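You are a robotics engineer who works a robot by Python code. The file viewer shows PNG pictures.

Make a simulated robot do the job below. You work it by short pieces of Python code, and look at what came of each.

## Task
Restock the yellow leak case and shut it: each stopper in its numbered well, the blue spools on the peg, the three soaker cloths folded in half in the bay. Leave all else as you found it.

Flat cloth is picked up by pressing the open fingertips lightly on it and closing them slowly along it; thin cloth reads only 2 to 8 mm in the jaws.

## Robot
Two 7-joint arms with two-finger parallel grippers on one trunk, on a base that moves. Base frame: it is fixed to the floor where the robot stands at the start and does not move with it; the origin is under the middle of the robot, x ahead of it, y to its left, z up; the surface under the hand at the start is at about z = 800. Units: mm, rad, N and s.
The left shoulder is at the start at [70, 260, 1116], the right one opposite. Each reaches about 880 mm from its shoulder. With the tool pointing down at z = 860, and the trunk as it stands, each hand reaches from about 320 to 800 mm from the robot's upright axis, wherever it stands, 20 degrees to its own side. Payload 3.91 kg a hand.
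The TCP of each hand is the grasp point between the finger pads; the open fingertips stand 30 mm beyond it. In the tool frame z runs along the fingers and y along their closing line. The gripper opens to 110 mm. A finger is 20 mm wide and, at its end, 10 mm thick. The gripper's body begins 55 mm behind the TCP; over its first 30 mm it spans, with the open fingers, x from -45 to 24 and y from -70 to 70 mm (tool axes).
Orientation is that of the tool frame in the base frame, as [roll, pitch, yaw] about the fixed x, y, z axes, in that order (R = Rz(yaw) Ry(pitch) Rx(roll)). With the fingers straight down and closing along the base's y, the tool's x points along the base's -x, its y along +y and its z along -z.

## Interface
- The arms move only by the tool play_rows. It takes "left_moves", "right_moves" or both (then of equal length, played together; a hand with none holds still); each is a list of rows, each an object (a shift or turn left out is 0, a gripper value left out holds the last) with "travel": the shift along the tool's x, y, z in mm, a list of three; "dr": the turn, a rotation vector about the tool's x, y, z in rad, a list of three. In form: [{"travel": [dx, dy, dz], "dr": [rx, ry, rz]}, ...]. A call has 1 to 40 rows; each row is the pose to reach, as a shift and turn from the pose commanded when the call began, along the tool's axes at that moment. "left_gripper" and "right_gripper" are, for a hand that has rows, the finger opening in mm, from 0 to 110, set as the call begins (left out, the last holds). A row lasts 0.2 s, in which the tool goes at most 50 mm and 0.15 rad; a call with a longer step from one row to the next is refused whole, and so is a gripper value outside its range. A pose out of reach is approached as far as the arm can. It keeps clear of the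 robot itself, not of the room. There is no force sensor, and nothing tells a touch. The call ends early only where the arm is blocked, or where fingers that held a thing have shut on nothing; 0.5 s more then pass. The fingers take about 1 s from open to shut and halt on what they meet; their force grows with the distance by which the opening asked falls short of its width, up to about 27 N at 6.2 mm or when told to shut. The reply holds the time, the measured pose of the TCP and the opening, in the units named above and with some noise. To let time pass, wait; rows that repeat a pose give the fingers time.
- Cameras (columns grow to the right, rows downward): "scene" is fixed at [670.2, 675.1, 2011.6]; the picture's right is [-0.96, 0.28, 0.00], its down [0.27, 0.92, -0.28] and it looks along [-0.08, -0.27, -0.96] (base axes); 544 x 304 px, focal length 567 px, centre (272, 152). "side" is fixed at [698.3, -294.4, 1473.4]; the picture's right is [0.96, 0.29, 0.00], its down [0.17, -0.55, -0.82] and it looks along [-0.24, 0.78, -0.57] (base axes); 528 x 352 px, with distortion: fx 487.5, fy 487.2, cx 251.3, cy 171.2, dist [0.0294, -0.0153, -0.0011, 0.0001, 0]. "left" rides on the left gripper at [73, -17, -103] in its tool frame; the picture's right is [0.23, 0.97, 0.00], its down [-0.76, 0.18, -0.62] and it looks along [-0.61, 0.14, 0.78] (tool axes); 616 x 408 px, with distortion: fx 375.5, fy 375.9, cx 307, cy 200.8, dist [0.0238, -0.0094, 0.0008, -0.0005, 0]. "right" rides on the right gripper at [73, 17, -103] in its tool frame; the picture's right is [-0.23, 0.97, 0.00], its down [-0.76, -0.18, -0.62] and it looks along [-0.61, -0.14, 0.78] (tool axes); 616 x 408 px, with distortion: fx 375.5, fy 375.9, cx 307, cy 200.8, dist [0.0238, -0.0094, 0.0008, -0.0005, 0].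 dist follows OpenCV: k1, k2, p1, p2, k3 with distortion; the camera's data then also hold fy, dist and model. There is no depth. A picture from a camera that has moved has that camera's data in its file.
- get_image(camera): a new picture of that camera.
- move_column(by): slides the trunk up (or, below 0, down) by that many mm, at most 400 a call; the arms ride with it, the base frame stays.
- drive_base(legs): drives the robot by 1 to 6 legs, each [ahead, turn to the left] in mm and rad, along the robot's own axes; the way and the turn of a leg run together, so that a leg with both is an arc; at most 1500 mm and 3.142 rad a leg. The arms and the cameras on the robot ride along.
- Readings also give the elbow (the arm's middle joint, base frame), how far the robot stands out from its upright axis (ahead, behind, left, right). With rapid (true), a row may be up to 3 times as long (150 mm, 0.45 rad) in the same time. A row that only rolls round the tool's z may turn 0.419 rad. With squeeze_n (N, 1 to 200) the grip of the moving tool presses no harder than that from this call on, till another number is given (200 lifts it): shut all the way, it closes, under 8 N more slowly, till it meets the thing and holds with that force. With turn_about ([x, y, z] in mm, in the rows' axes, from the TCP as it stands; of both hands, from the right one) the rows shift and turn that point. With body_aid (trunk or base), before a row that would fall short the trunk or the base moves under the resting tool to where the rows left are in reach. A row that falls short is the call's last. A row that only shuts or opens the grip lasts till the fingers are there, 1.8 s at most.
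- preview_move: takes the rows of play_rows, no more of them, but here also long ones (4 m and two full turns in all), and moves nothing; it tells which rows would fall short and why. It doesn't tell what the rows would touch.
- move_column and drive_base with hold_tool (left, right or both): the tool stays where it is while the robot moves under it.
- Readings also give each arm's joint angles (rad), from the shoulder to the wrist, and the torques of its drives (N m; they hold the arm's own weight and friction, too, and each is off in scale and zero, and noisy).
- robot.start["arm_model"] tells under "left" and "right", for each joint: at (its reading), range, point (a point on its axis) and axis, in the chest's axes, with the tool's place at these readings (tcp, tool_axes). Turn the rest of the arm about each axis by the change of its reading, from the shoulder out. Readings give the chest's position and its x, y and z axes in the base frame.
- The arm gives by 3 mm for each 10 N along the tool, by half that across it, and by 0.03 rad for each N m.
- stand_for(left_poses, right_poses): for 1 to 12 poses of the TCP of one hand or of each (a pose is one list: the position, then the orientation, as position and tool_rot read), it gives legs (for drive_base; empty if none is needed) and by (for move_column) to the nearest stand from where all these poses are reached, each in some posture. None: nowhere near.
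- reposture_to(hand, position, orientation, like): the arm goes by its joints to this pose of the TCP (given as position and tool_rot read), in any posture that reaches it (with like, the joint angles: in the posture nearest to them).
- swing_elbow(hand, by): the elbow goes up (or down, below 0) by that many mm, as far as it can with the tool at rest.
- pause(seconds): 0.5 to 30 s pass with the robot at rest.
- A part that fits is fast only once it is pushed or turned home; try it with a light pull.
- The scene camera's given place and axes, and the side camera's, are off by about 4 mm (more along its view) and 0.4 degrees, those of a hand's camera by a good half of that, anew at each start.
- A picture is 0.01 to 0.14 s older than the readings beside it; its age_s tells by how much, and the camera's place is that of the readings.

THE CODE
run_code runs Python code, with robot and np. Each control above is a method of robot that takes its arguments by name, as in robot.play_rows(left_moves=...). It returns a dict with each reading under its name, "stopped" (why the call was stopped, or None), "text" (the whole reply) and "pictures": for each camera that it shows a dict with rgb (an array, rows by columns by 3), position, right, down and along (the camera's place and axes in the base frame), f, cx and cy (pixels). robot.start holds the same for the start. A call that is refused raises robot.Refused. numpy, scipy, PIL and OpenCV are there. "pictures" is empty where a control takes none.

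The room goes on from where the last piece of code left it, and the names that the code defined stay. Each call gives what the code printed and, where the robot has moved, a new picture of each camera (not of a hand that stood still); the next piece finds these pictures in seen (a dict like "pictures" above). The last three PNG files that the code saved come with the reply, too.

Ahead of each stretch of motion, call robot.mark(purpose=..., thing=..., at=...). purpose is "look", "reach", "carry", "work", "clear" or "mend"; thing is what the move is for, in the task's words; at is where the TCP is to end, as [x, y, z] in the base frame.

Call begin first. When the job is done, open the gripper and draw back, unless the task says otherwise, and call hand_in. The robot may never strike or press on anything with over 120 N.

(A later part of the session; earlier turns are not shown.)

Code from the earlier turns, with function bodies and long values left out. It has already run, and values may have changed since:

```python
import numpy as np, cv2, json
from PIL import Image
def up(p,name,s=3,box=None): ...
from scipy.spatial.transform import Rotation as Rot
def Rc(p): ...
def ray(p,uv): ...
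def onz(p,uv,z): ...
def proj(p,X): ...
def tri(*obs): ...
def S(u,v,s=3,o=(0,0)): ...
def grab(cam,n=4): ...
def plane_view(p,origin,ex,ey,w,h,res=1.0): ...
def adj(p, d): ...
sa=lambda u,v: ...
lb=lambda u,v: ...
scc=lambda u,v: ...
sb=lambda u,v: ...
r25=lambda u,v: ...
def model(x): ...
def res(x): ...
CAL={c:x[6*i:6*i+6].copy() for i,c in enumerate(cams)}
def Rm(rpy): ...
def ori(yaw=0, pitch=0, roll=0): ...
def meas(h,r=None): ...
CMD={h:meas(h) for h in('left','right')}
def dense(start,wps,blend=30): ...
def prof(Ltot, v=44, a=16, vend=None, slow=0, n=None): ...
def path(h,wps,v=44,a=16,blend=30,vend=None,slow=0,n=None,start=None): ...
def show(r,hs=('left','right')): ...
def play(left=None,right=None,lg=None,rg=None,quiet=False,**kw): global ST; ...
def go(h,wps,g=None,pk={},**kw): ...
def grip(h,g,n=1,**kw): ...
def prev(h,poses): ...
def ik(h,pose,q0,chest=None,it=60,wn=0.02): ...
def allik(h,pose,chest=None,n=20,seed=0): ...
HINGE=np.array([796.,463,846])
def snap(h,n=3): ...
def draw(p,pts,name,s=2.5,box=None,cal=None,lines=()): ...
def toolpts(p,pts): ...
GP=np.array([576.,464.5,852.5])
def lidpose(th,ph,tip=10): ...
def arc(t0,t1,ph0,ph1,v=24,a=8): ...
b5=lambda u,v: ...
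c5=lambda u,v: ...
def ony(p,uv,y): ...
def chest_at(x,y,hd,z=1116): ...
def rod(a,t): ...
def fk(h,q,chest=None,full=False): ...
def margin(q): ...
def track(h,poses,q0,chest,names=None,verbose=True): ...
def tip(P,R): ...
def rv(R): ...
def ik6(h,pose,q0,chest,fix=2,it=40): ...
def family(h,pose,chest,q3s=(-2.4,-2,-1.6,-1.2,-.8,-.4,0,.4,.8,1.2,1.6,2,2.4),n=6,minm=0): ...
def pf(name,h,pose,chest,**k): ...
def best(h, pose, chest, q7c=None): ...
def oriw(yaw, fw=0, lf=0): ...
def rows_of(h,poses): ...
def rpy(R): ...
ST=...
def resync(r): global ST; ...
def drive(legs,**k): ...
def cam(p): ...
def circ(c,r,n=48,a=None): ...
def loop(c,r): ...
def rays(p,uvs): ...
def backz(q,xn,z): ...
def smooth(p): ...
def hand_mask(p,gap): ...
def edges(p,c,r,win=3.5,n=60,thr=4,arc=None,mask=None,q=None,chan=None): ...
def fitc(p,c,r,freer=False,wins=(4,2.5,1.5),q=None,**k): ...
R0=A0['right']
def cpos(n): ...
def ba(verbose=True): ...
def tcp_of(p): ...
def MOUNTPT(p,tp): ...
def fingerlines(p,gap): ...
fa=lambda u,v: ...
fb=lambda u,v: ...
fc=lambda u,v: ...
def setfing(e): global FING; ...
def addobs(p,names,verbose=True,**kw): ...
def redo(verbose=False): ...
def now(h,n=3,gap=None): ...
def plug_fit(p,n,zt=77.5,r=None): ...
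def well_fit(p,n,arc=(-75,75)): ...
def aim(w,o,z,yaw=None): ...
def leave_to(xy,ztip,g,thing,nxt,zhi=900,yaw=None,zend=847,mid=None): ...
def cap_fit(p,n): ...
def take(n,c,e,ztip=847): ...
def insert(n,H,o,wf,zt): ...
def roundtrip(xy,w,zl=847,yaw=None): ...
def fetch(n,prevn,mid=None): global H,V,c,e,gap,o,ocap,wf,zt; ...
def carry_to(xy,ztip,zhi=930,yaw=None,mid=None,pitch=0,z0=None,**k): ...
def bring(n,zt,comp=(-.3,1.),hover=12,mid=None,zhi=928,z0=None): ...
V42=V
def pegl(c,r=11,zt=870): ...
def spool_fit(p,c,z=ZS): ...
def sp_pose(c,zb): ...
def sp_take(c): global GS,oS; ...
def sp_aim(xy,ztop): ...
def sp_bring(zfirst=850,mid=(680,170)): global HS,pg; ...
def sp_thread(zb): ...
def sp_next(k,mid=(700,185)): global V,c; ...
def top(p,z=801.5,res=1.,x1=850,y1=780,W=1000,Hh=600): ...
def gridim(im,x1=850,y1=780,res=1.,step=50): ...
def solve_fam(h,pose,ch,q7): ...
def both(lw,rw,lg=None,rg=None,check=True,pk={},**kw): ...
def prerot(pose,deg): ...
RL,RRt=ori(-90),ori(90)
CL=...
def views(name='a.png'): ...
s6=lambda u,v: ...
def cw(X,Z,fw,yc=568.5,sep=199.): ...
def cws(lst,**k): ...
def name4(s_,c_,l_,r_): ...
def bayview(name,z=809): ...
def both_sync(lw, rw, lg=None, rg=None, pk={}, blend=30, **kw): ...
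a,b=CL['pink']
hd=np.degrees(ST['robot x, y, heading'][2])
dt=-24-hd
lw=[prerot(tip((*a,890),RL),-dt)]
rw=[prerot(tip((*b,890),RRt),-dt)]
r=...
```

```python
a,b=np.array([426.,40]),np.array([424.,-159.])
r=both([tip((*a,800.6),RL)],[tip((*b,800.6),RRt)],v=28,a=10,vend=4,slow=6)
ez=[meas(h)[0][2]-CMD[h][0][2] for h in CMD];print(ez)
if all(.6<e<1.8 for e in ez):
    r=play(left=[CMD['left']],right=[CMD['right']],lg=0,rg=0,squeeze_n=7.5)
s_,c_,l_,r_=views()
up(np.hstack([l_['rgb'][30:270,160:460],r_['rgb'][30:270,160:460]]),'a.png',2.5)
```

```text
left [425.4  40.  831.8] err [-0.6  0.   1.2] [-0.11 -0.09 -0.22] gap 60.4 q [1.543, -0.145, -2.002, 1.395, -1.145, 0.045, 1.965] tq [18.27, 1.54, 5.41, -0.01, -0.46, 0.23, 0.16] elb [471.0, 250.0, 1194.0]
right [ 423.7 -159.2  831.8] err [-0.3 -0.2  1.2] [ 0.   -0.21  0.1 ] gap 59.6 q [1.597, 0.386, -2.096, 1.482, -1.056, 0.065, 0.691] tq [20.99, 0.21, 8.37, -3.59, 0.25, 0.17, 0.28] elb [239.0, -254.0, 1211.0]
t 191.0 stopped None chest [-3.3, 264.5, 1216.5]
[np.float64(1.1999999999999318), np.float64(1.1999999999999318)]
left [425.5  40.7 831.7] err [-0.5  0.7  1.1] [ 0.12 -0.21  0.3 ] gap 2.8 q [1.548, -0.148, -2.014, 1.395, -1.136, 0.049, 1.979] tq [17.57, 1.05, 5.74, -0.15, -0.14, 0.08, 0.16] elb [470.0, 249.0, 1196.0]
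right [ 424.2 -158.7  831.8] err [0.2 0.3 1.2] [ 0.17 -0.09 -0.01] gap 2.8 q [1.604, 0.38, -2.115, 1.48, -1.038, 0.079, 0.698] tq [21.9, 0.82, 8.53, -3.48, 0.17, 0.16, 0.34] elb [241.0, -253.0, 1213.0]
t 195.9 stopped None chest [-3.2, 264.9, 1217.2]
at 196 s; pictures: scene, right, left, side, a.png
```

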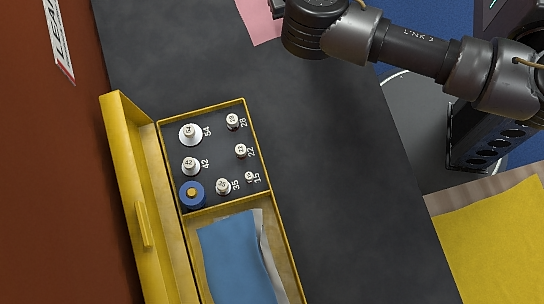

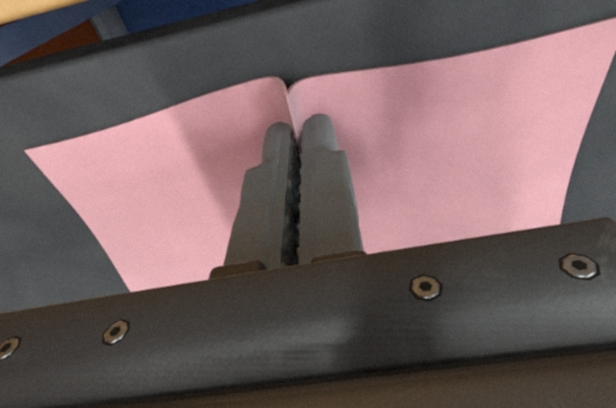

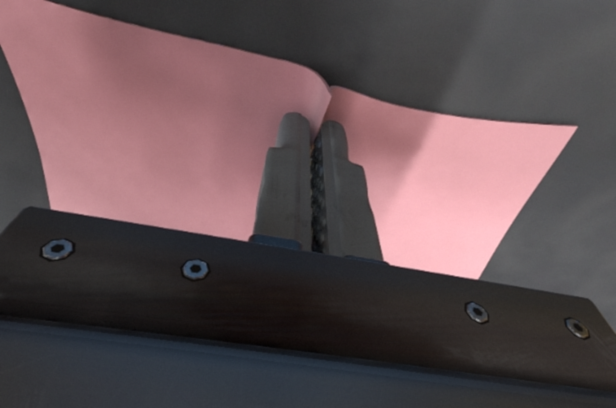

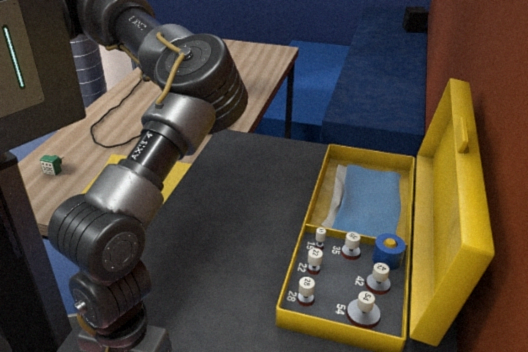

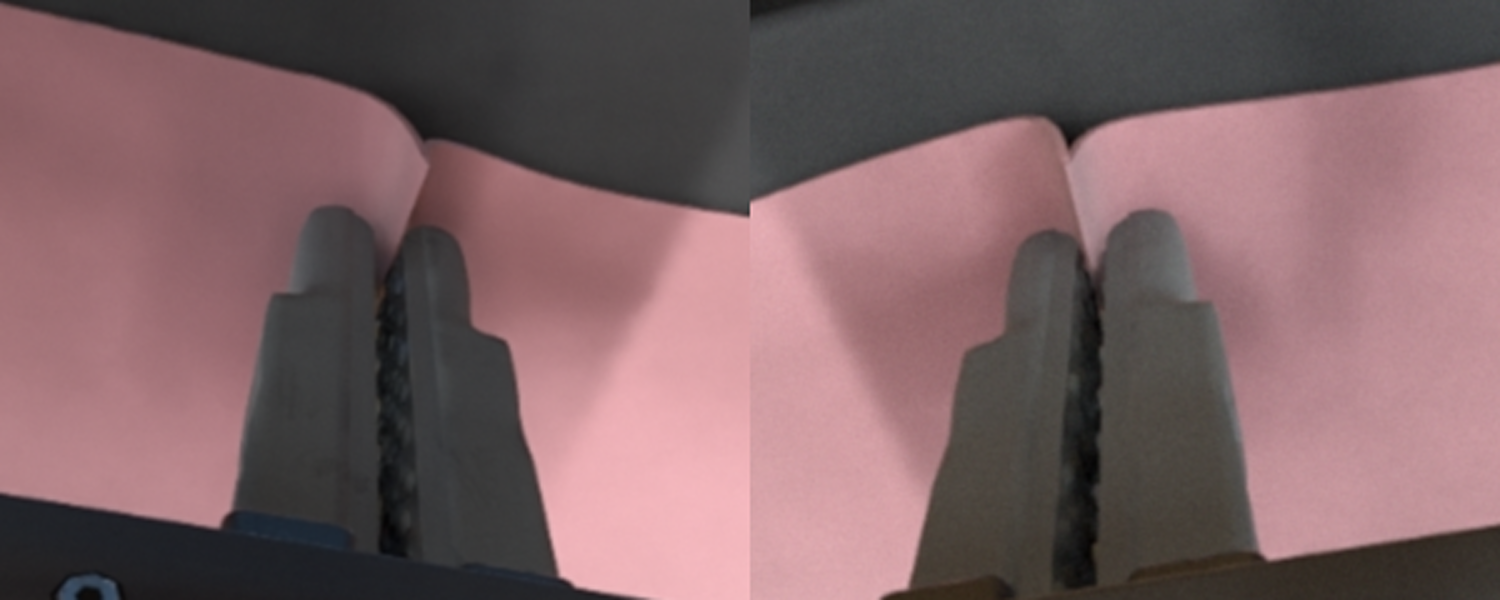

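```python
robot.mark(purpose='carry',thing='pink soaker cloth',at=[645.,569.,853.])
hd=np.degrees(ST['robot x, y, heading'][2]);dt=21-hd
eL,eR=[prerot(p,-dt) for p in cw(470,990,0,yc=460)]
c0=(a+b)/2;c1=(eL[0][:2]+eR[0][:2])/2
def pairpose(c,z,yw):
    d=99.5*np.array([-np.sin(np.radians(yw)),np.cos(np.radians(yw))])
    return tip((*(c+d),z),ori(-90+yw)),tip((*(c-d),z),ori(90+yw))
W=[pairpose(c0+.03*(c1-c0),912,-1),pairpose(c0+.5*(c1-c0),975,-dt/2)]
r=both_sync([w[0] for w in W]+[eL],[w[1] for w in W]+[eR],lg=0,rg=0,pk=dict(squeeze_n=200),v=30,a=5,blend=35)
if r and not r['stopped']:
    E0={h:meas(h)[0]-CMD[h][0] for h in CMD}
    r=drive([[0,np.radians(dt)]]);show(r)
    for h in CMD: CMD[h]=(CMD[h][0]-[0,0,E0[h][2]],CMD[h][1])
```

```text
rows 18 spacing 195.18914899140697 199.00938754520334
left [ 539.6  138.9 1019.6] err [-0.23 -0.19 -0.4 ] [ 0.27 -0.14  0.04] gap 2.8 q [1.991, 0.169, -2.056, 1.606, -1.152, 0.398, 1.049] tq [19.92, 2.74, 5.63, -2.31, -0.39, 0.13, 0.09] elb [502.0, 367.0, 1357.0]
right [ 398.7   -1.8 1020.6] err [-0.54 -0.05  0.6 ] [-0.02  0.15  0.13] gap 2.7 q [1.951, 0.202, -1.874, 1.878, -1.246, 0.29, 2.033] tq [19.61, 2.53, 9.54, -4.96, 0.04, 0.27, 0.28] elb [261.0, -187.0, 1348.0]
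t 199.9 stopped None chest [-2.9, 264.3, 1216.5]
[-3.6, 262.3, 0.359] None 202.6 [-2.4, 264.1, 1216.5]
left [ 473.4  553.5 1019.7] err [0. 0. 0.] [0. 0. 0.] gap 2.7 q [1.99, 0.171, -2.054, 1.607, -1.15, 0.396, 1.049] tq [19.02, 1.8, 5.46, -2.62, -0.24, 0.07, 0.1] elb [286.0, 691.0, 1357.0]
right [ 470.9  354.3 1020.3] err [0. 0. 0.] [0. 0. 0.] gap 2.8 q [1.95, 0.204, -1.874, 1.878, -1.248, 0.288, 2.033] tq [19.64, 2.12, 9.91, -4.1, 0.2, 0.19, 0.29] elb [502.0, 126.0, 1347.0]
t 202.6 stopped None chest [-2.4, 264.1, 1216.5]
at 203 s; pictures: scene, right, left, side
```

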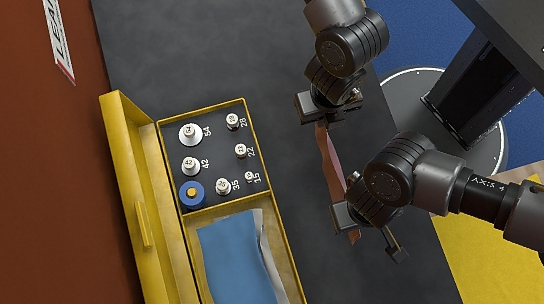

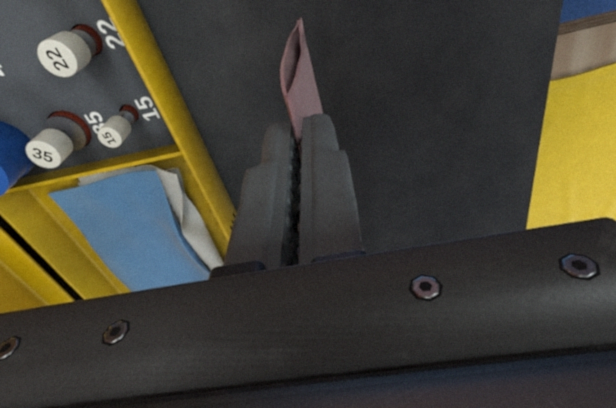

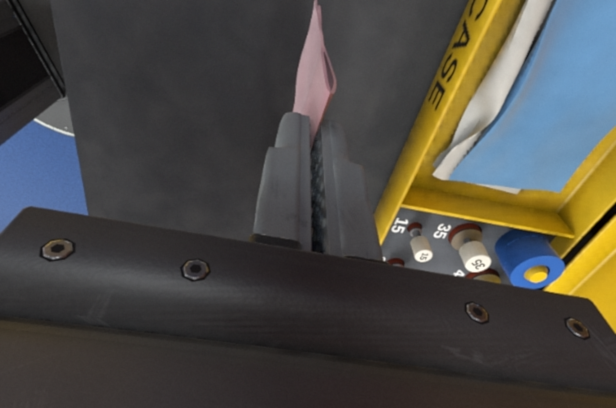

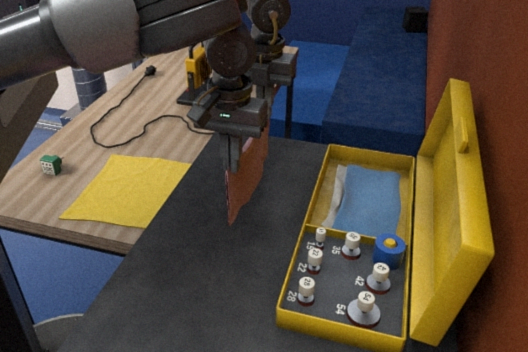

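```python
lw,rw=cws([(555,990,13),(720,988,38),(757,948,43)])
r=both_sync(lw,rw,v=32,a=5,blend=40)
if r:
    s_,c_,l_,r_=views();up(s_,'a.png',6,(280,80,460,280))
```

```text
rows 17 spacing 199.0 199.64398694806513
left [736.4 667.9 969.4] err [-0.14 -0.1  -0.54] [-0.   -0.12 -0.22] gap 2.8 q [1.628, 0.087, -2.157, 0.721, -0.501, 0.122, 0.559] tq [25.13, 1.26, 4.39, -3.43, 1.1, -0.31, 0.13] elb [324.0, 673.0, 1221.0]
right [736.5 470.  970.3] err [-0.04  1.    0.36] [ 0.11 -0.01 -0.01] gap 2.7 q [1.663, -0.19, -2.128, 0.756, -1.075, -0.264, 1.381] tq [25.4, 1.55, 6.01, -6.56, 0.47, -0.51, 0.25] elb [463.0, 265.9, 1234.0]
t 208.3 stopped None chest [-2.8, 264.9, 1216.7]
at 209 s; pictures: scene, right, left, side, a.png
```

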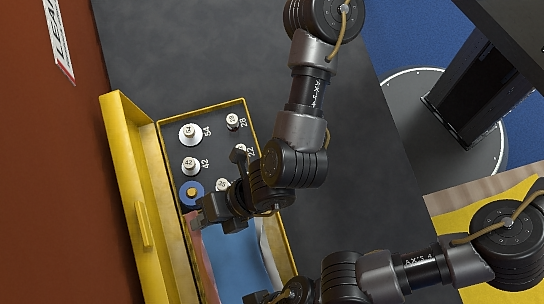

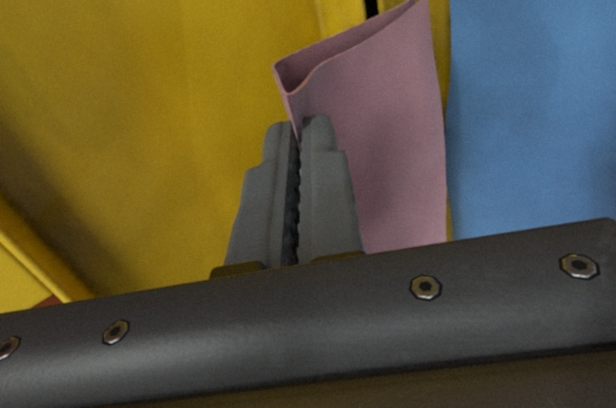

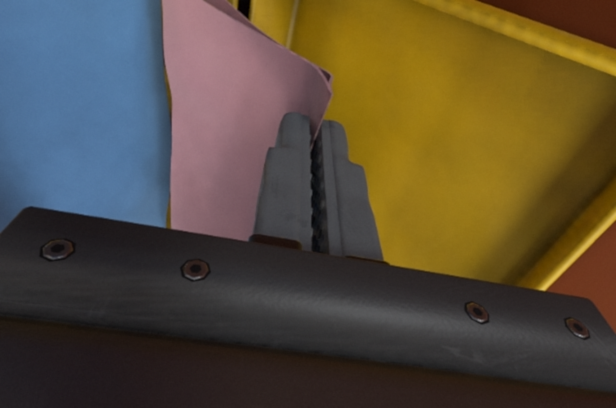

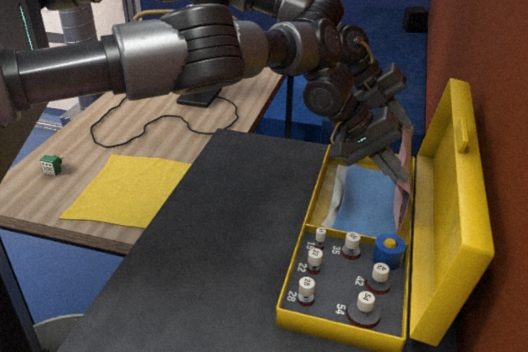

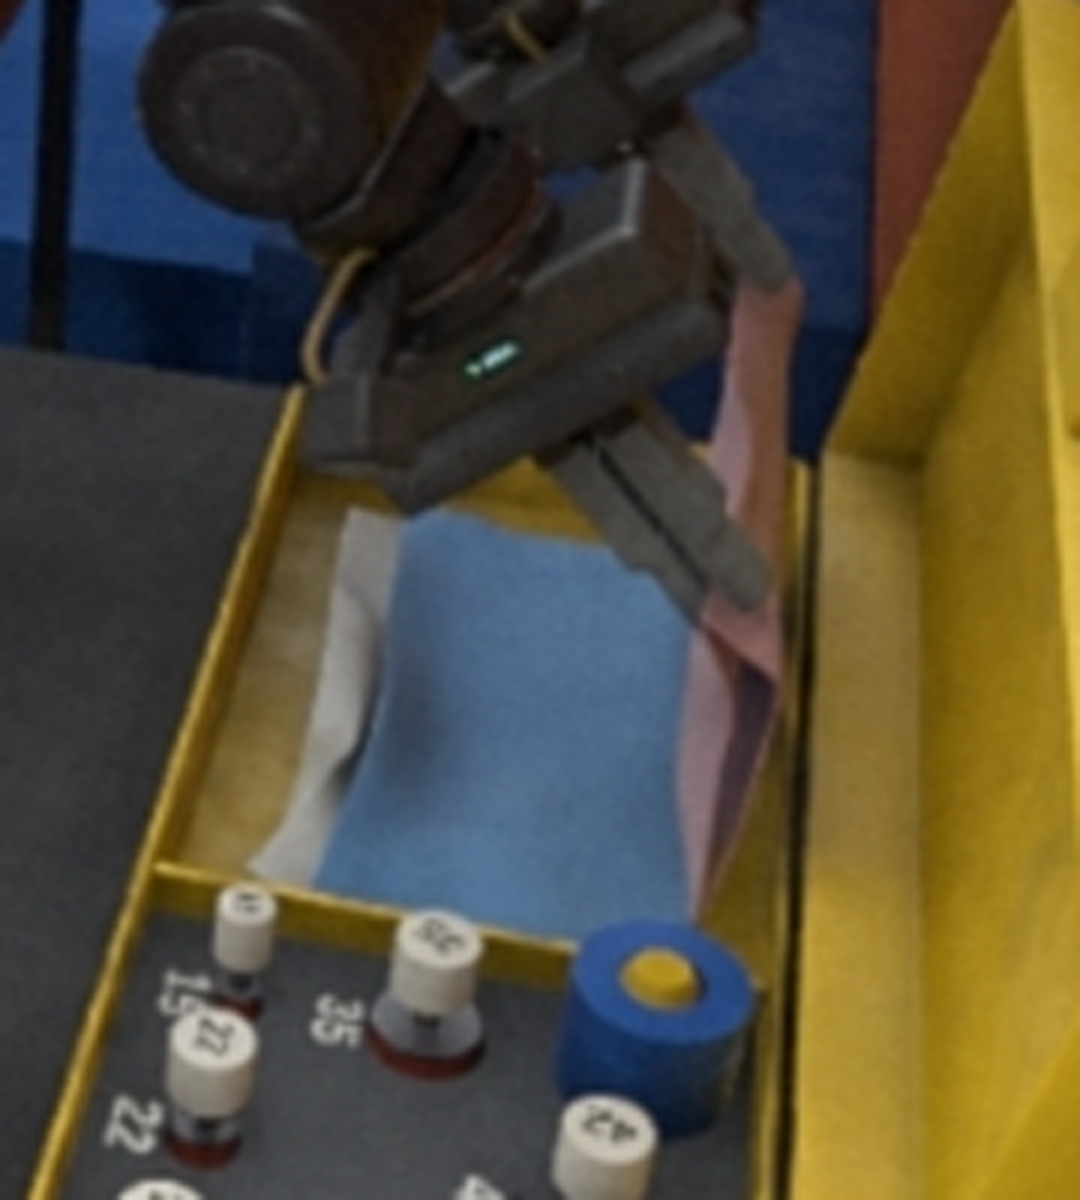

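```python
lw,rw=cws([(764,921,44),(757,900,42),(710,857,32),(662,828,22)])
r=both_sync(lw,rw,v=16,a=5,blend=14)
if r:
    s_,c_,l_,r_=views();up(np.hstack([l_['rgb'][0:300,110:510],r_['rgb'][0:300,110:510]]),'b.png',2)
```

```text
rows 13 spacing 199.0 199.0
left [650.6 668.2 855.6] err [-0.16  0.2  -0.22] [ 0.23 -0.21  0.01] gap 2.8 q [1.532, 0.079, -2.192, 0.738, -0.73, 0.236, 0.536] tq [23.84, 0.18, 3.27, -3.76, 0.45, -0.03, 0.06] elb [324.0, 670.0, 1183.0]
right [650.8 469.7 856.3] err [0.04 0.7  0.48] [-0.11 -0.21 -0.07] gap 2.7 q [1.482, -0.185, -1.957, 0.717, -1.161, -0.159, 1.318] tq [24.22, -0.64, 7.3, -3.86, 0.25, -0.2, 0.33] elb [460.0, 265.0, 1171.0]
t 212.3 stopped None chest [-2.7, 264.8, 1215.3]
at 212 s; pictures: scene, right, left, side, b.png
```

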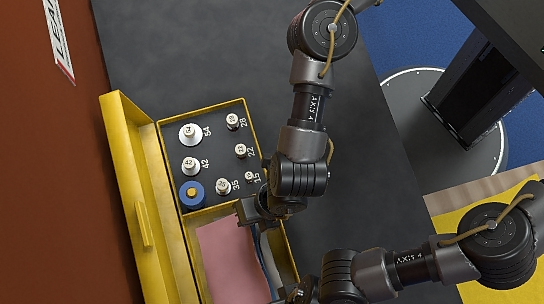

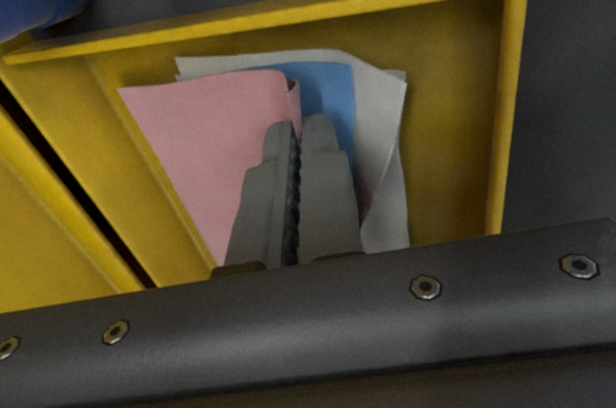

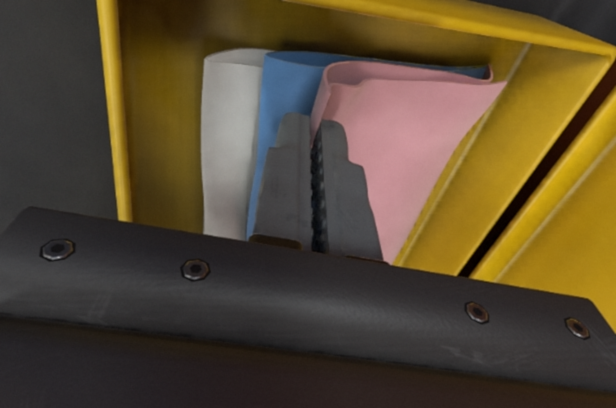

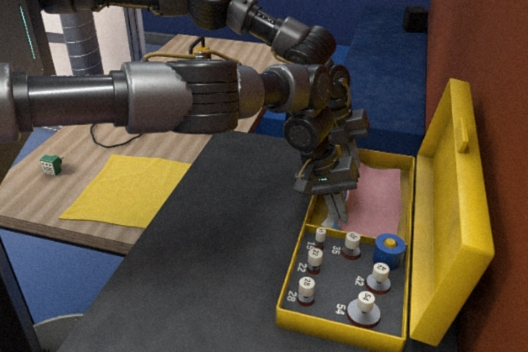

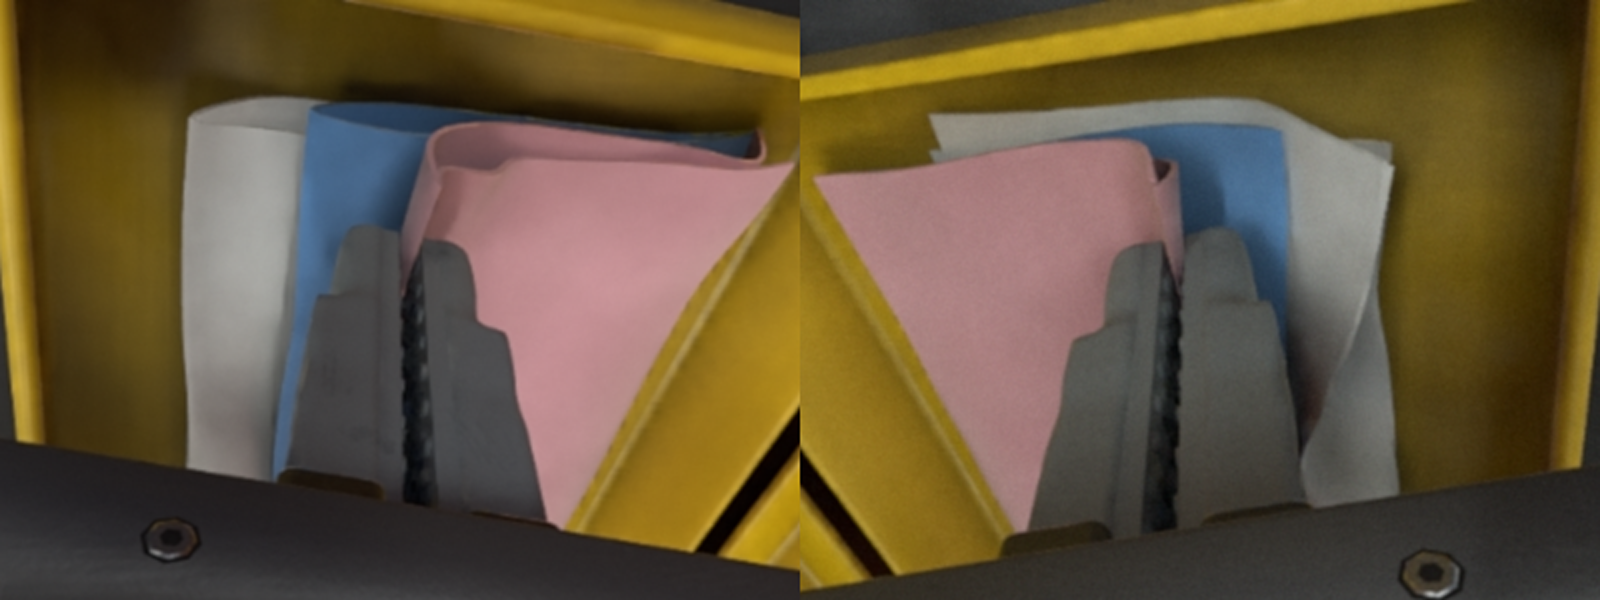

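```python
l_=grab('left',5);s_=grab('side',6);name4(s_,c_,l_,r_)
up(l_,'a.png',8,(400,30,540,150));up(s_,'b.png',10,(330,145,430,245))
print(onz(cam(l_),(490,67),806),onz(cam(l_),(505,82),820),onz(cam(l_),(491,80),822))
```

```text
[768.39 697.08 806.  ] [766.37 695.21 820.  ] [753.65 696.28 822.  ]
at 212 s; pictures: a.png, b.png
```

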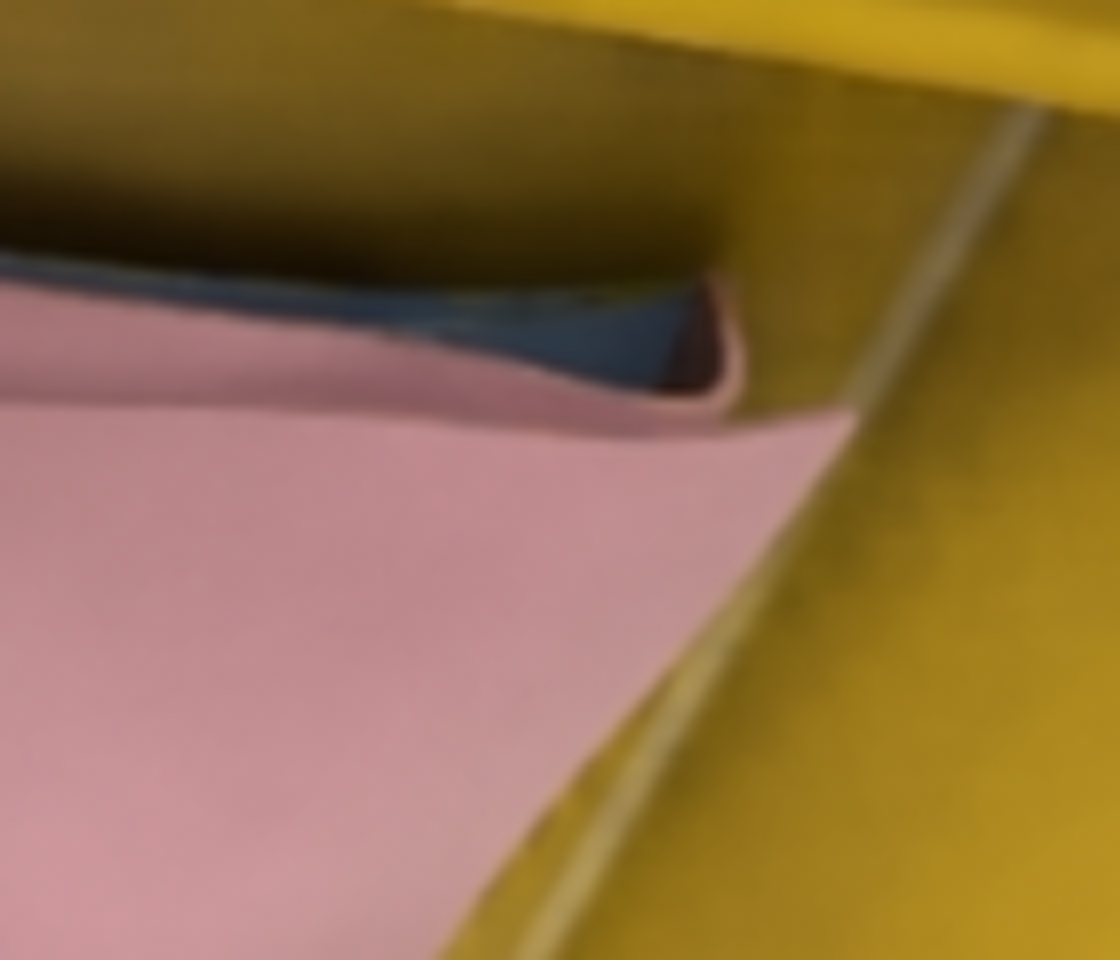

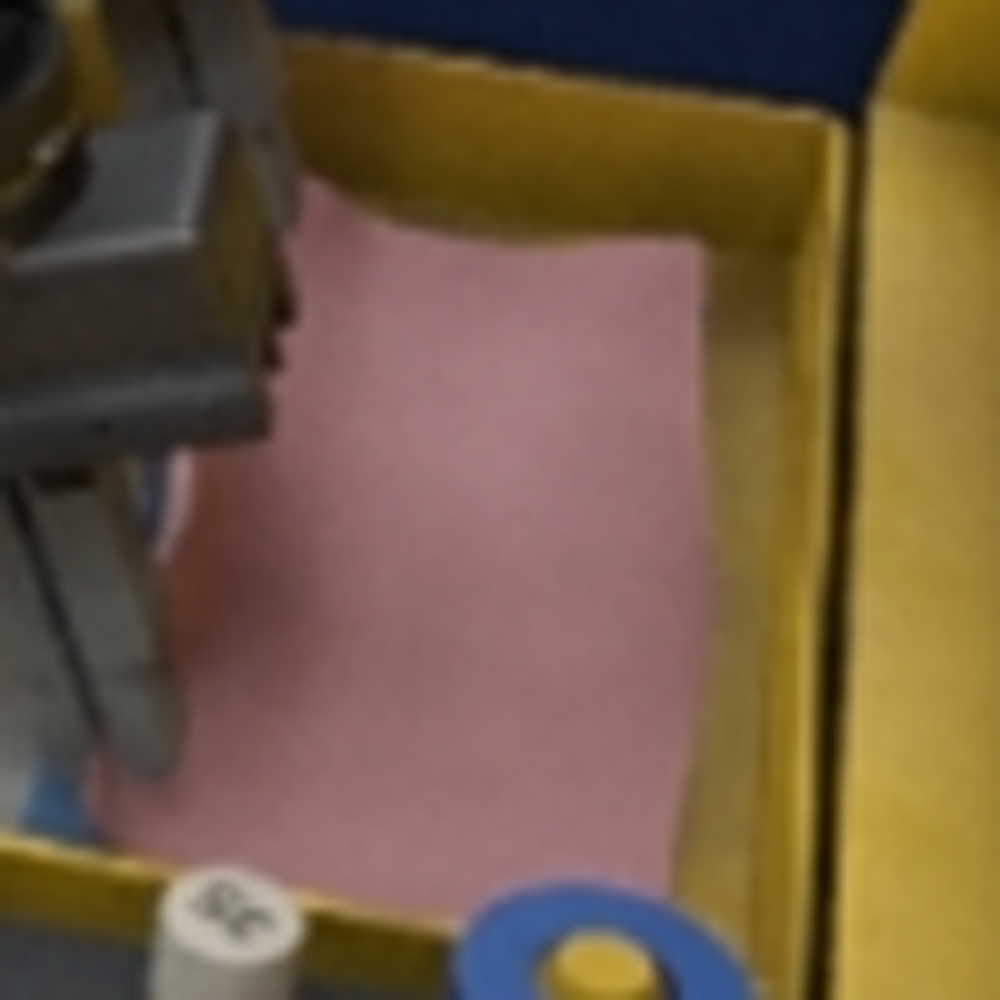

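```python
lw,rw=cws([(649,828,20)])
r=both_sync(lw,rw,v=7,a=4)
if r:
    s_,c_,l_,r_=views();up(np.hstack([l_['rgb'][0:300,140:560],r_['rgb'][0:300,60:480]]),'b.png',2)
```

```text
rows 3 spacing 199.0 199.0
left [638.6 668.8 856.3] err [-0.14  0.8   0.11] [-0.23 -0.2   0.13] gap 2.8 q [1.548, 0.098, -2.183, 0.785, -0.763, 0.237, 0.541] tq [23.65, 0.3, 3.76, -3.06, 0.45, -0.01, 0.09] elb [322.0, 677.0, 1189.0]
right [638.3 470.2 857.1] err [-0.44  1.2   0.91] [-0.11 -0.2  -0.01] gap 2.7 q [1.487, -0.175, -1.932, 0.759, -1.189, -0.155, 1.339] tq [24.62, 0.24, 7.75, -3.86, 0.2, -0.19, 0.3] elb [463.0, 262.0, 1174.0]
t 213.5 stopped None chest [-2.7, 264.9, 1215.3]
at 214 s; pictures: scene, right, left, side, b.png
```

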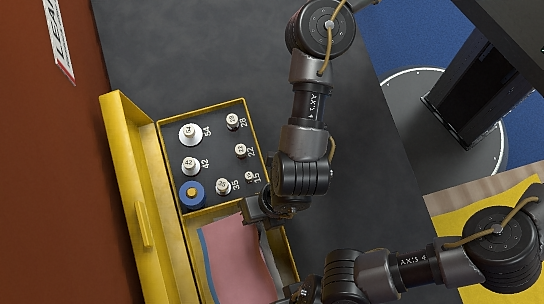

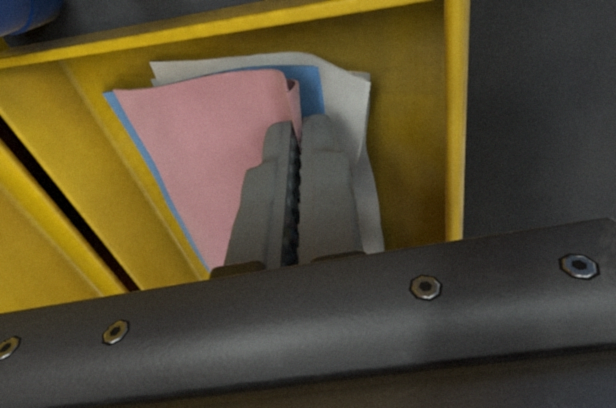

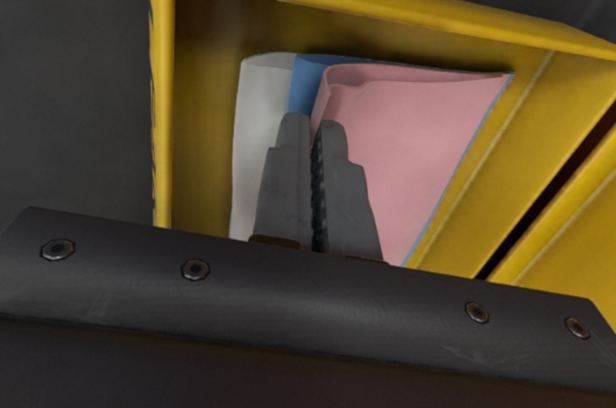

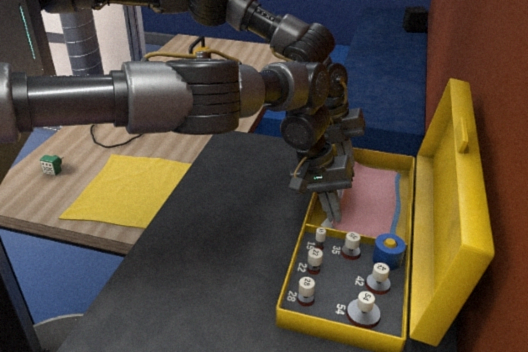

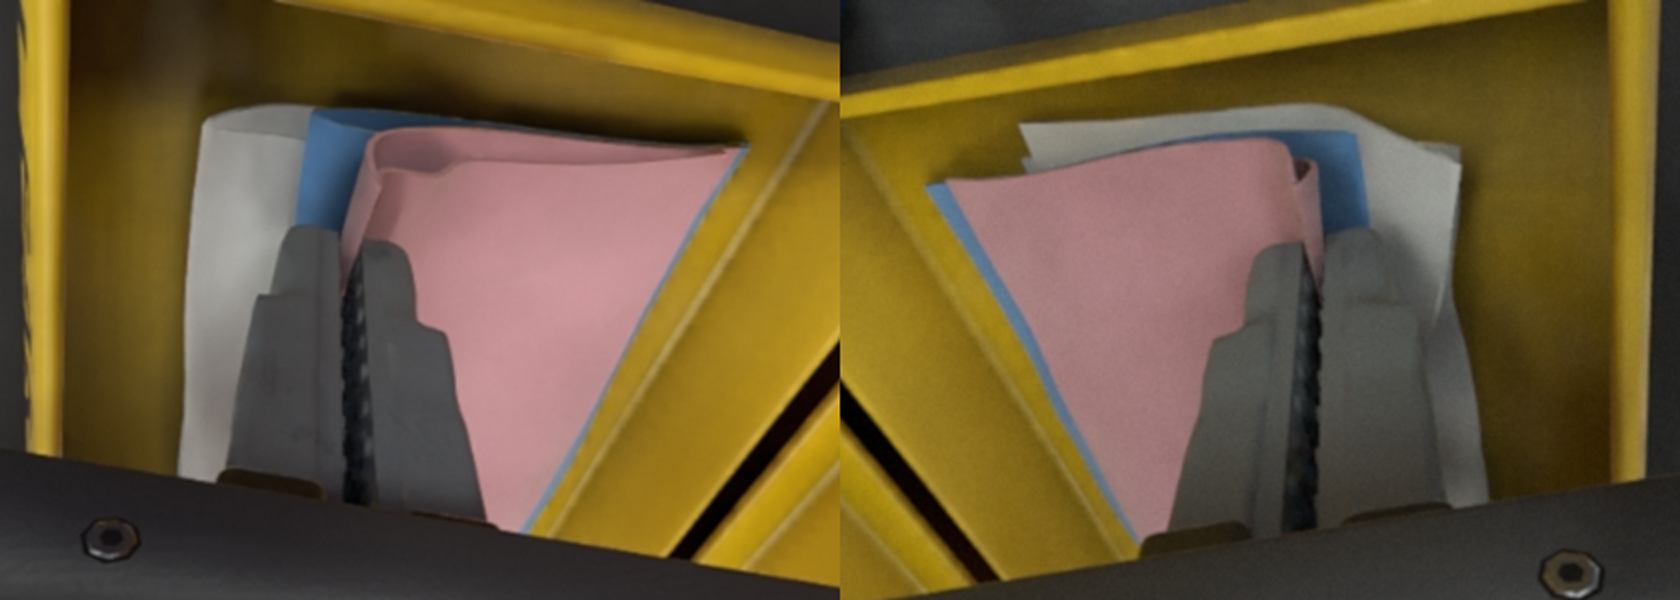

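```python
robot.mark(purpose='clear',thing='pink soaker cloth',at=[600.,569.,930.])
r=play(left=[CMD['left']],right=[CMD['right']],lg=24,rg=24,quiet=True)
lw,rw=cws([(631,876,19),(598,902,12)])
r=both(lw,rw,v=26,a=7,blend=18)
s_,c_,l_,r_=views();bayview('a.png',816)
up(s_,'b.png',6,(265,130,440,352))
```

```text
left [591.5 668.9 931.3] err [-0.26  0.9  -0.04] [-0.11 -0.3   0.07] gap 23.8 q [1.73, 0.187, -2.131, 1.044, -0.984, 0.281, 0.599] tq [22.61, 0.32, 4.79, -2.57, 0.22, 0.07, 0.02] elb [306.0, 706.0, 1257.0]
right [591.5 469.7 932.2] err [-0.26  0.7   0.86] [-0.11 -0.18 -0.01] gap 23.7 q [1.669, -0.127, -1.904, 1.016, -1.314, 0.049, 1.518] tq [23.43, 1.17, 8.14, -4.73, 0.2, 0.04, 0.22] elb [474.0, 248.0, 1240.0]
t 216.3 stopped None chest [-2.7, 264.9, 1213.7]
at 216 s; pictures: scene, right, left, side, a.png, b.png
```

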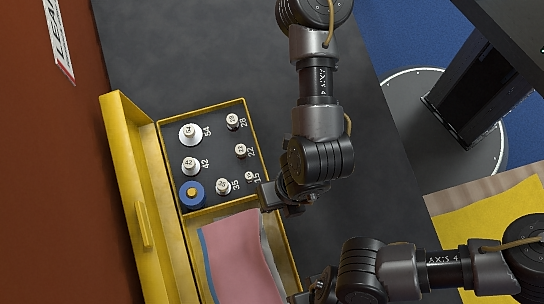

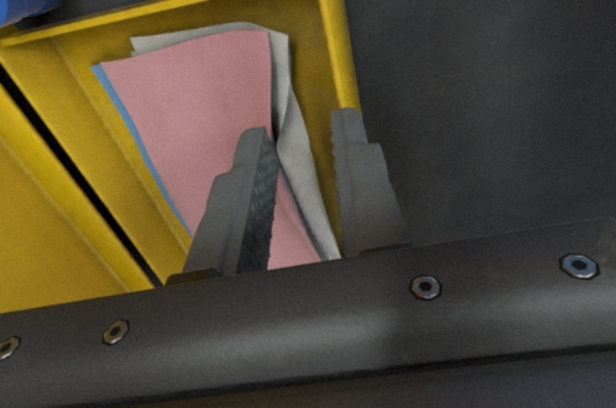

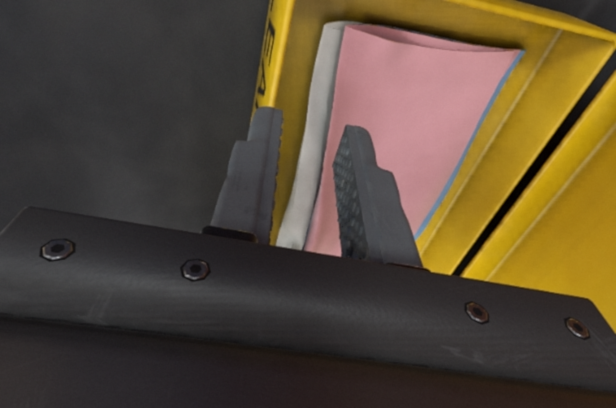

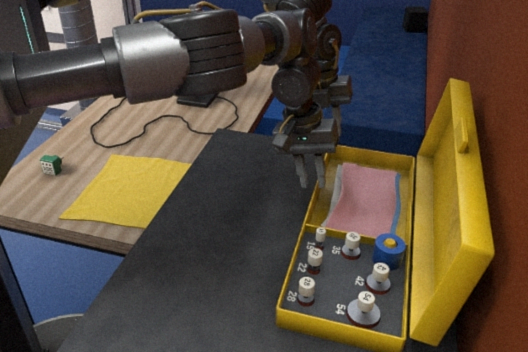

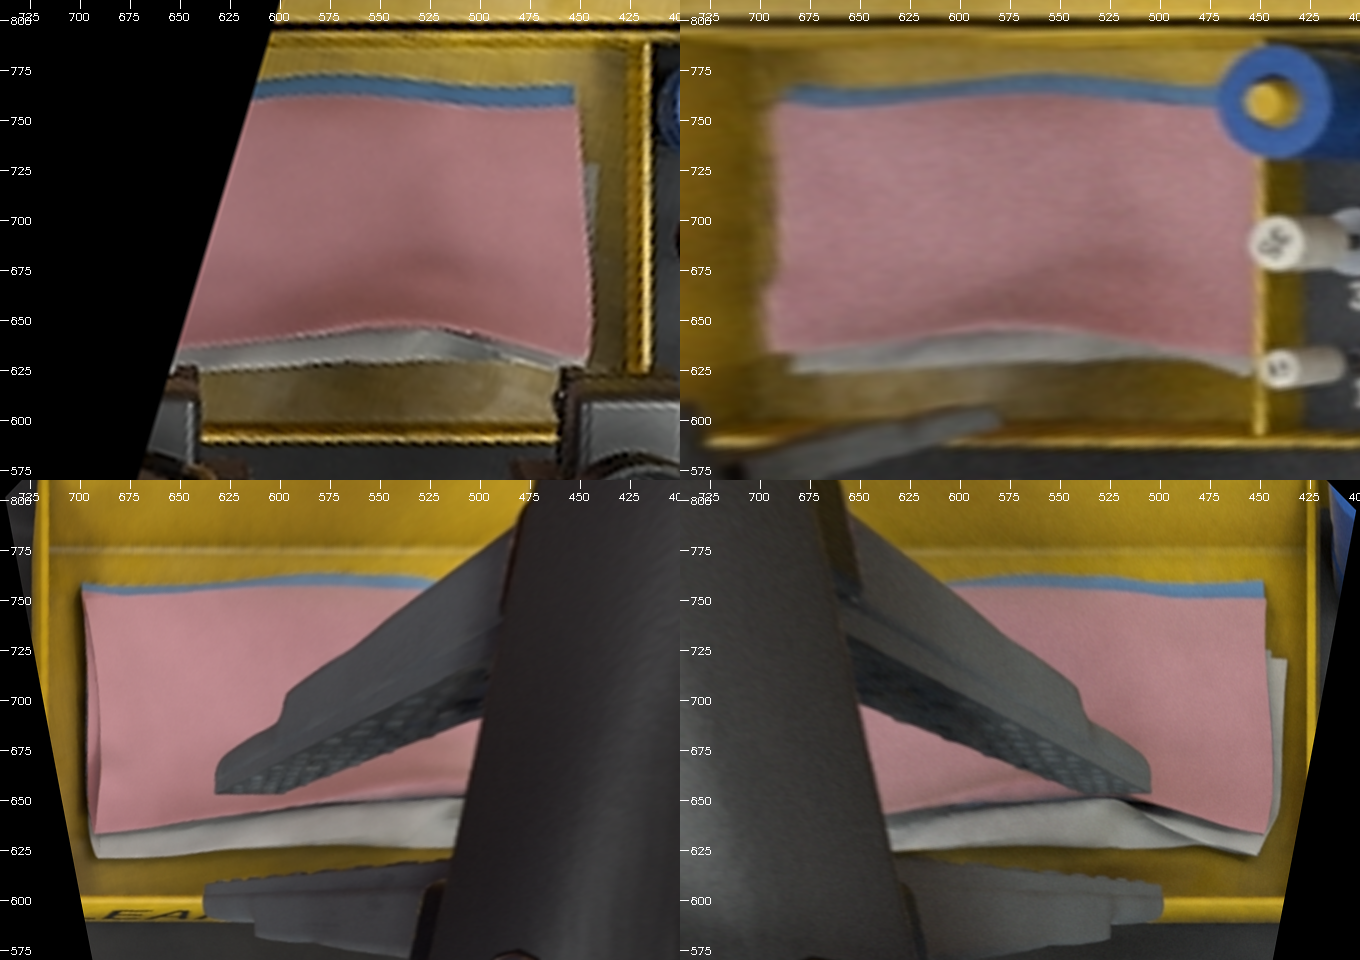

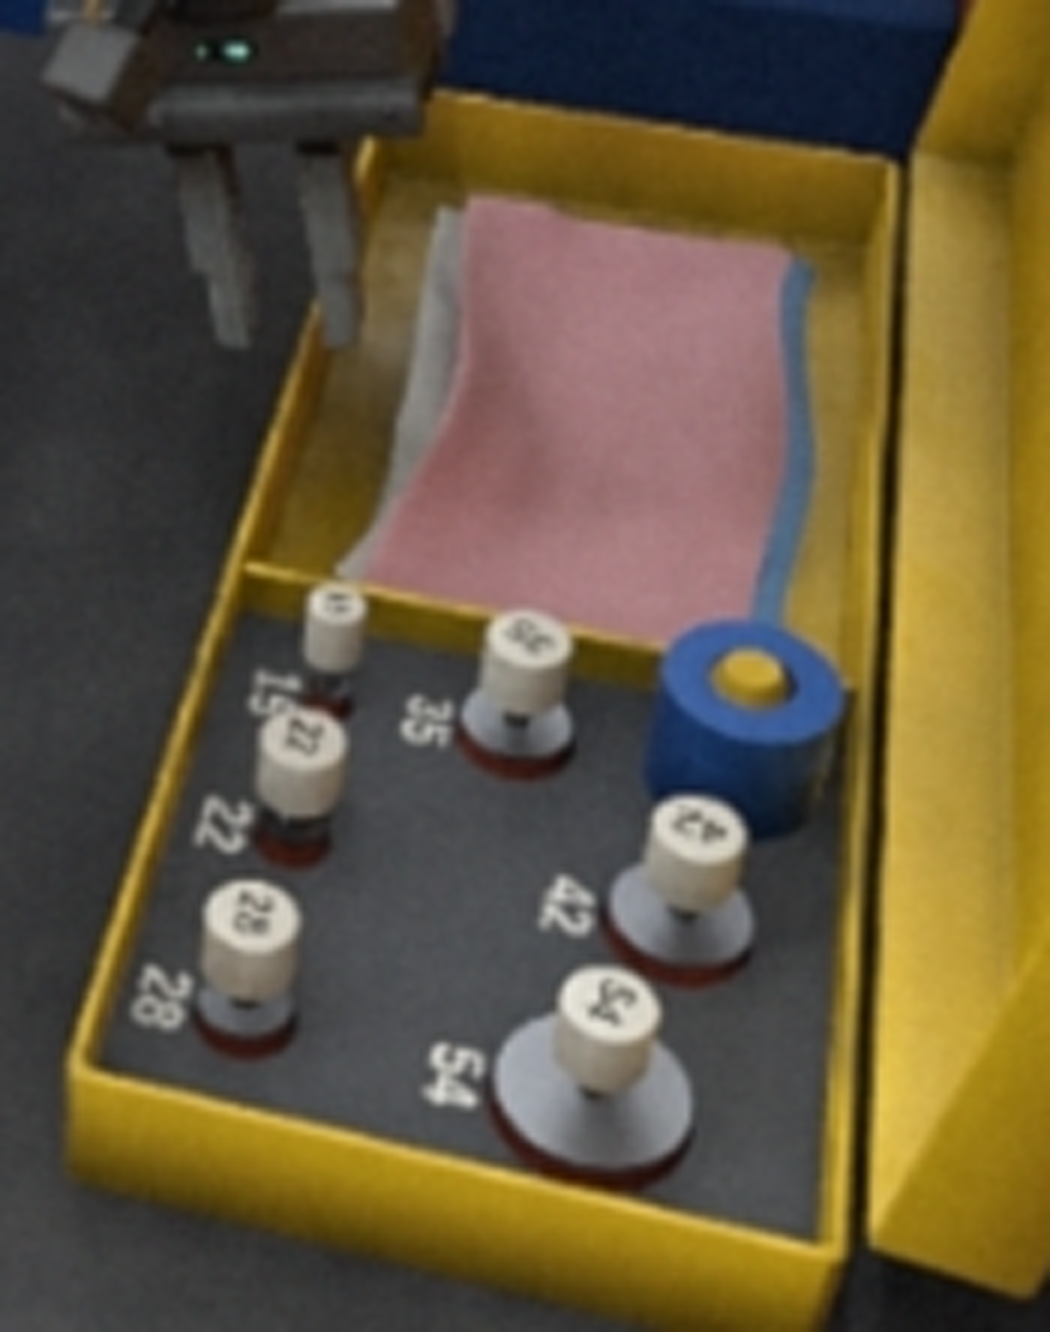

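```python
def lidp(th,ph,yaw=0):
    G=HINGE+Rot.from_euler('y',th,degrees=True).apply(GP-HINGE);R=oriw(yaw,ph)
    return G-R[:,2]*20,R
ch=(np.array(ST['chest position']),np.array(ST['chest axes']).T)
for h in('right','left'):
    for p1,p0 in((59,55),(68,55),(68,45)):
        T=lidp(98.3,p1);pre=(T[0]-60*T[1][:,2],T[1])
        ps=[pre,T]+[lidp(t,p0+(p1-p0)*t/98.3) for t in(85,70,55,40,25,10,0)]
        print(h,p1,p0,end=' ');prev(h,ps)
for h in('right','left'):
    for th,ph in((98.3,62),(50,55),(0,50)):
        print(h,th,[np.round(q,2).tolist() for q in family(h,lidp(th,ph),ch,q3s=(-2.2,-1.6,-1.),n=5,minm=-.1)])
```

```text
right 59 55 right hand would fall short: row 5, 6, 7, 8, 9 (row 5: joint 5, 7 at its end (1 is at the shoulder); short by 48.0 mm and 0.0 rad; another posture of the arm reaches the last pose; with body_aid the robot looks for a place from which the rows are in reach)
right 68 55 every row is in reach
right 68 45 every row is in reach
left 59 55 left hand would fall short: row 1, 2, 3, 4, 5, 6, 7, 8, 9 (row 1: the arm would meet the other arm; short by 85.0 mm and 0.471 rad; another posture of the arm reaches the last pose; with body_aid the robot looks for a place from which the rows are in reach)
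left 68 55 left hand would fall short: row 1, 2, 3, 4, 5, 6, 7, 8, 9 (row 1: the arm would meet the other arm; short by 74.0 mm and 0.419 rad; another posture of the arm reaches the last pose; with body_aid the robot looks for a place from which the rows are in reach)
left 68 45 left hand would fall short: row 1, 2, 3, 4, 5, 6, 7, 8, 9 (row 1: the arm would meet the other arm; short by 74.0 mm and 0.419 rad; another posture of the arm reaches the last pose; with body_aid the robot looks for a place from which the rows are in reach)
right 98.3 [[1.72, -0.21, -2.2, 0.58, -0.94, -0.4, 2.81], [1.59, -0.07, -1.6, 0.64, -0.86, -0.86, 2.32], [1.26, -0.02, -1.0, 0.87, 0.05, -1.26, 1.1]]
right 50 [[1.9, -0.23, -2.2, 1.36, -1.31, -0.43, -2.72], [1.27, -0.01, -1.6, 1.36, 1.31, -1.91, 0.42], [1.04, 0.04, -1.0, 1.53, -0.2, -1.8, 1.4]]
right 0 [[1.54, -0.31, -2.2, 1.32, -1.4, -0.65, -2.56], [0.95, 0.04, -1.6, 1.47, 0.72, -1.75, 1.09], [0.83, -0.04, -1.0, 1.4, -1.1, -1.77, 2.35]]
left 98.3 [[1.63, -0.37, -2.2, 0.34, -0.43, 0.0, 2.29], [1.55, -0.35, -1.6, 0.26, -0.48, -0.21, 1.7], [1.42, -0.29, -1.0, 0.39, -0.36, -0.52, 1.1]]
left 50 [[1.92, -0.02, -2.2, 1.57, -0.61, -0.56, 2.76], [1.56, 0.14, -1.6, 1.53, -0.9, -0.79, 2.33], [1.18, 0.1, -1.0, 1.51, -1.02, -1.08, 1.82]]
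left 0 [[1.57, 0.06, -2.2, 1.68, -0.55, -0.87, 2.61], [1.17, 0.26, -1.6, 1.68, -0.62, -1.04, 2.01], [0.68, 0.2, -1.0, 1.7, -0.31, -1.2, 1.07]]
at 216 s; pictures: scene, side
```

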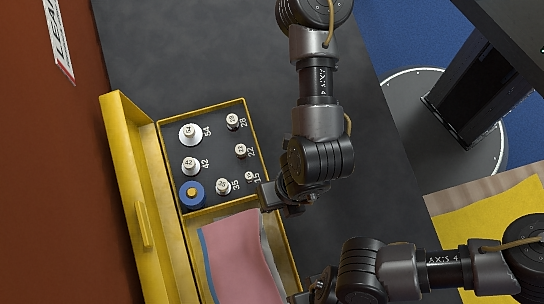

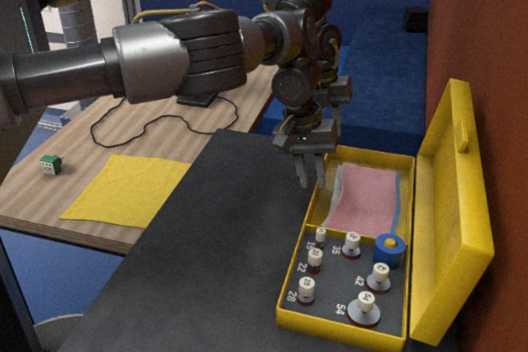

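```python
TH=98.4
T=lidp(TH,68);pre=(T[0]-50*T[1][:,2],T[1])
REST=(np.array([455,215,985.]),ori(75,0))
lw=[(np.array([610,640,1000.]),oriw(-65,25)),(np.array([690,500,1085.]),oriw(-12,60)),pre]
rw=[(np.array([540,400,965.]),oriw(88,6)),REST]
nl=len(path('left',lw,blend=50));lp=path('left',lw,blend=50);rp=path('right',rw,blend=40)
rp=rp+[rp[-1]]*(len(lp)-len(rp));print(len(lp))
more=[T]+[lidp(t,55+13*t/TH) for t in(85,70,55,40,25,10,0)]
t=robot.preview_move(left_moves=rows_of('left',lp+more),right_moves=rows_of('right',rp+[REST]*len(more)));print(t['text'])
if 'fall short' not in t['text']:
    robot.mark(purpose='reach',thing='tab of the leak case lid',at=[float(v) for v in T[0]])
    r=play(left=lp,right=rp,lg=104,rg=110)
    L7=now('left',4)
    def lidpts(th): return [HINGE+Rot.from_euler('y',th,degrees=True).apply(np.array([xx,yy,zz])-HINGE) for xx in(568,593) for yy in(424.5,504.5) for zz in(848.5,)]
    draw(L7,lidpts(TH),'a.png',2.5,cal=CAL['left'])
```

```text
16
every row is in reach
left [ 769.1  465.1 1088.6] err [-0.57  0.6  -0.31] [-0.23  0.22  0.04] gap 104.1 q [1.56, -0.024, -1.634, 1.009, -0.438, -0.606, 1.895] tq [22.66, 1.06, 6.78, 0.04, 1.72, -0.22, 0.04] elb [339.0, 628.0, 1210.0]
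right [454.6 216.1 985.3] err [-0.4  1.1  0.3] [-0.12  0.01  0.21] gap 109.5 q [1.918, 0.541, -1.925, 2.279, -1.253, 0.117, 2.321] tq [17.78, 0.17, 9.05, -3.5, 0.2, 0.15, 0.26] elb [516.0, 0.0, 1321.0]
t 220.0 stopped None chest [-2.6, 264.8, 1215.9]
at 220 s; pictures: scene, right, left, side, a.png
```

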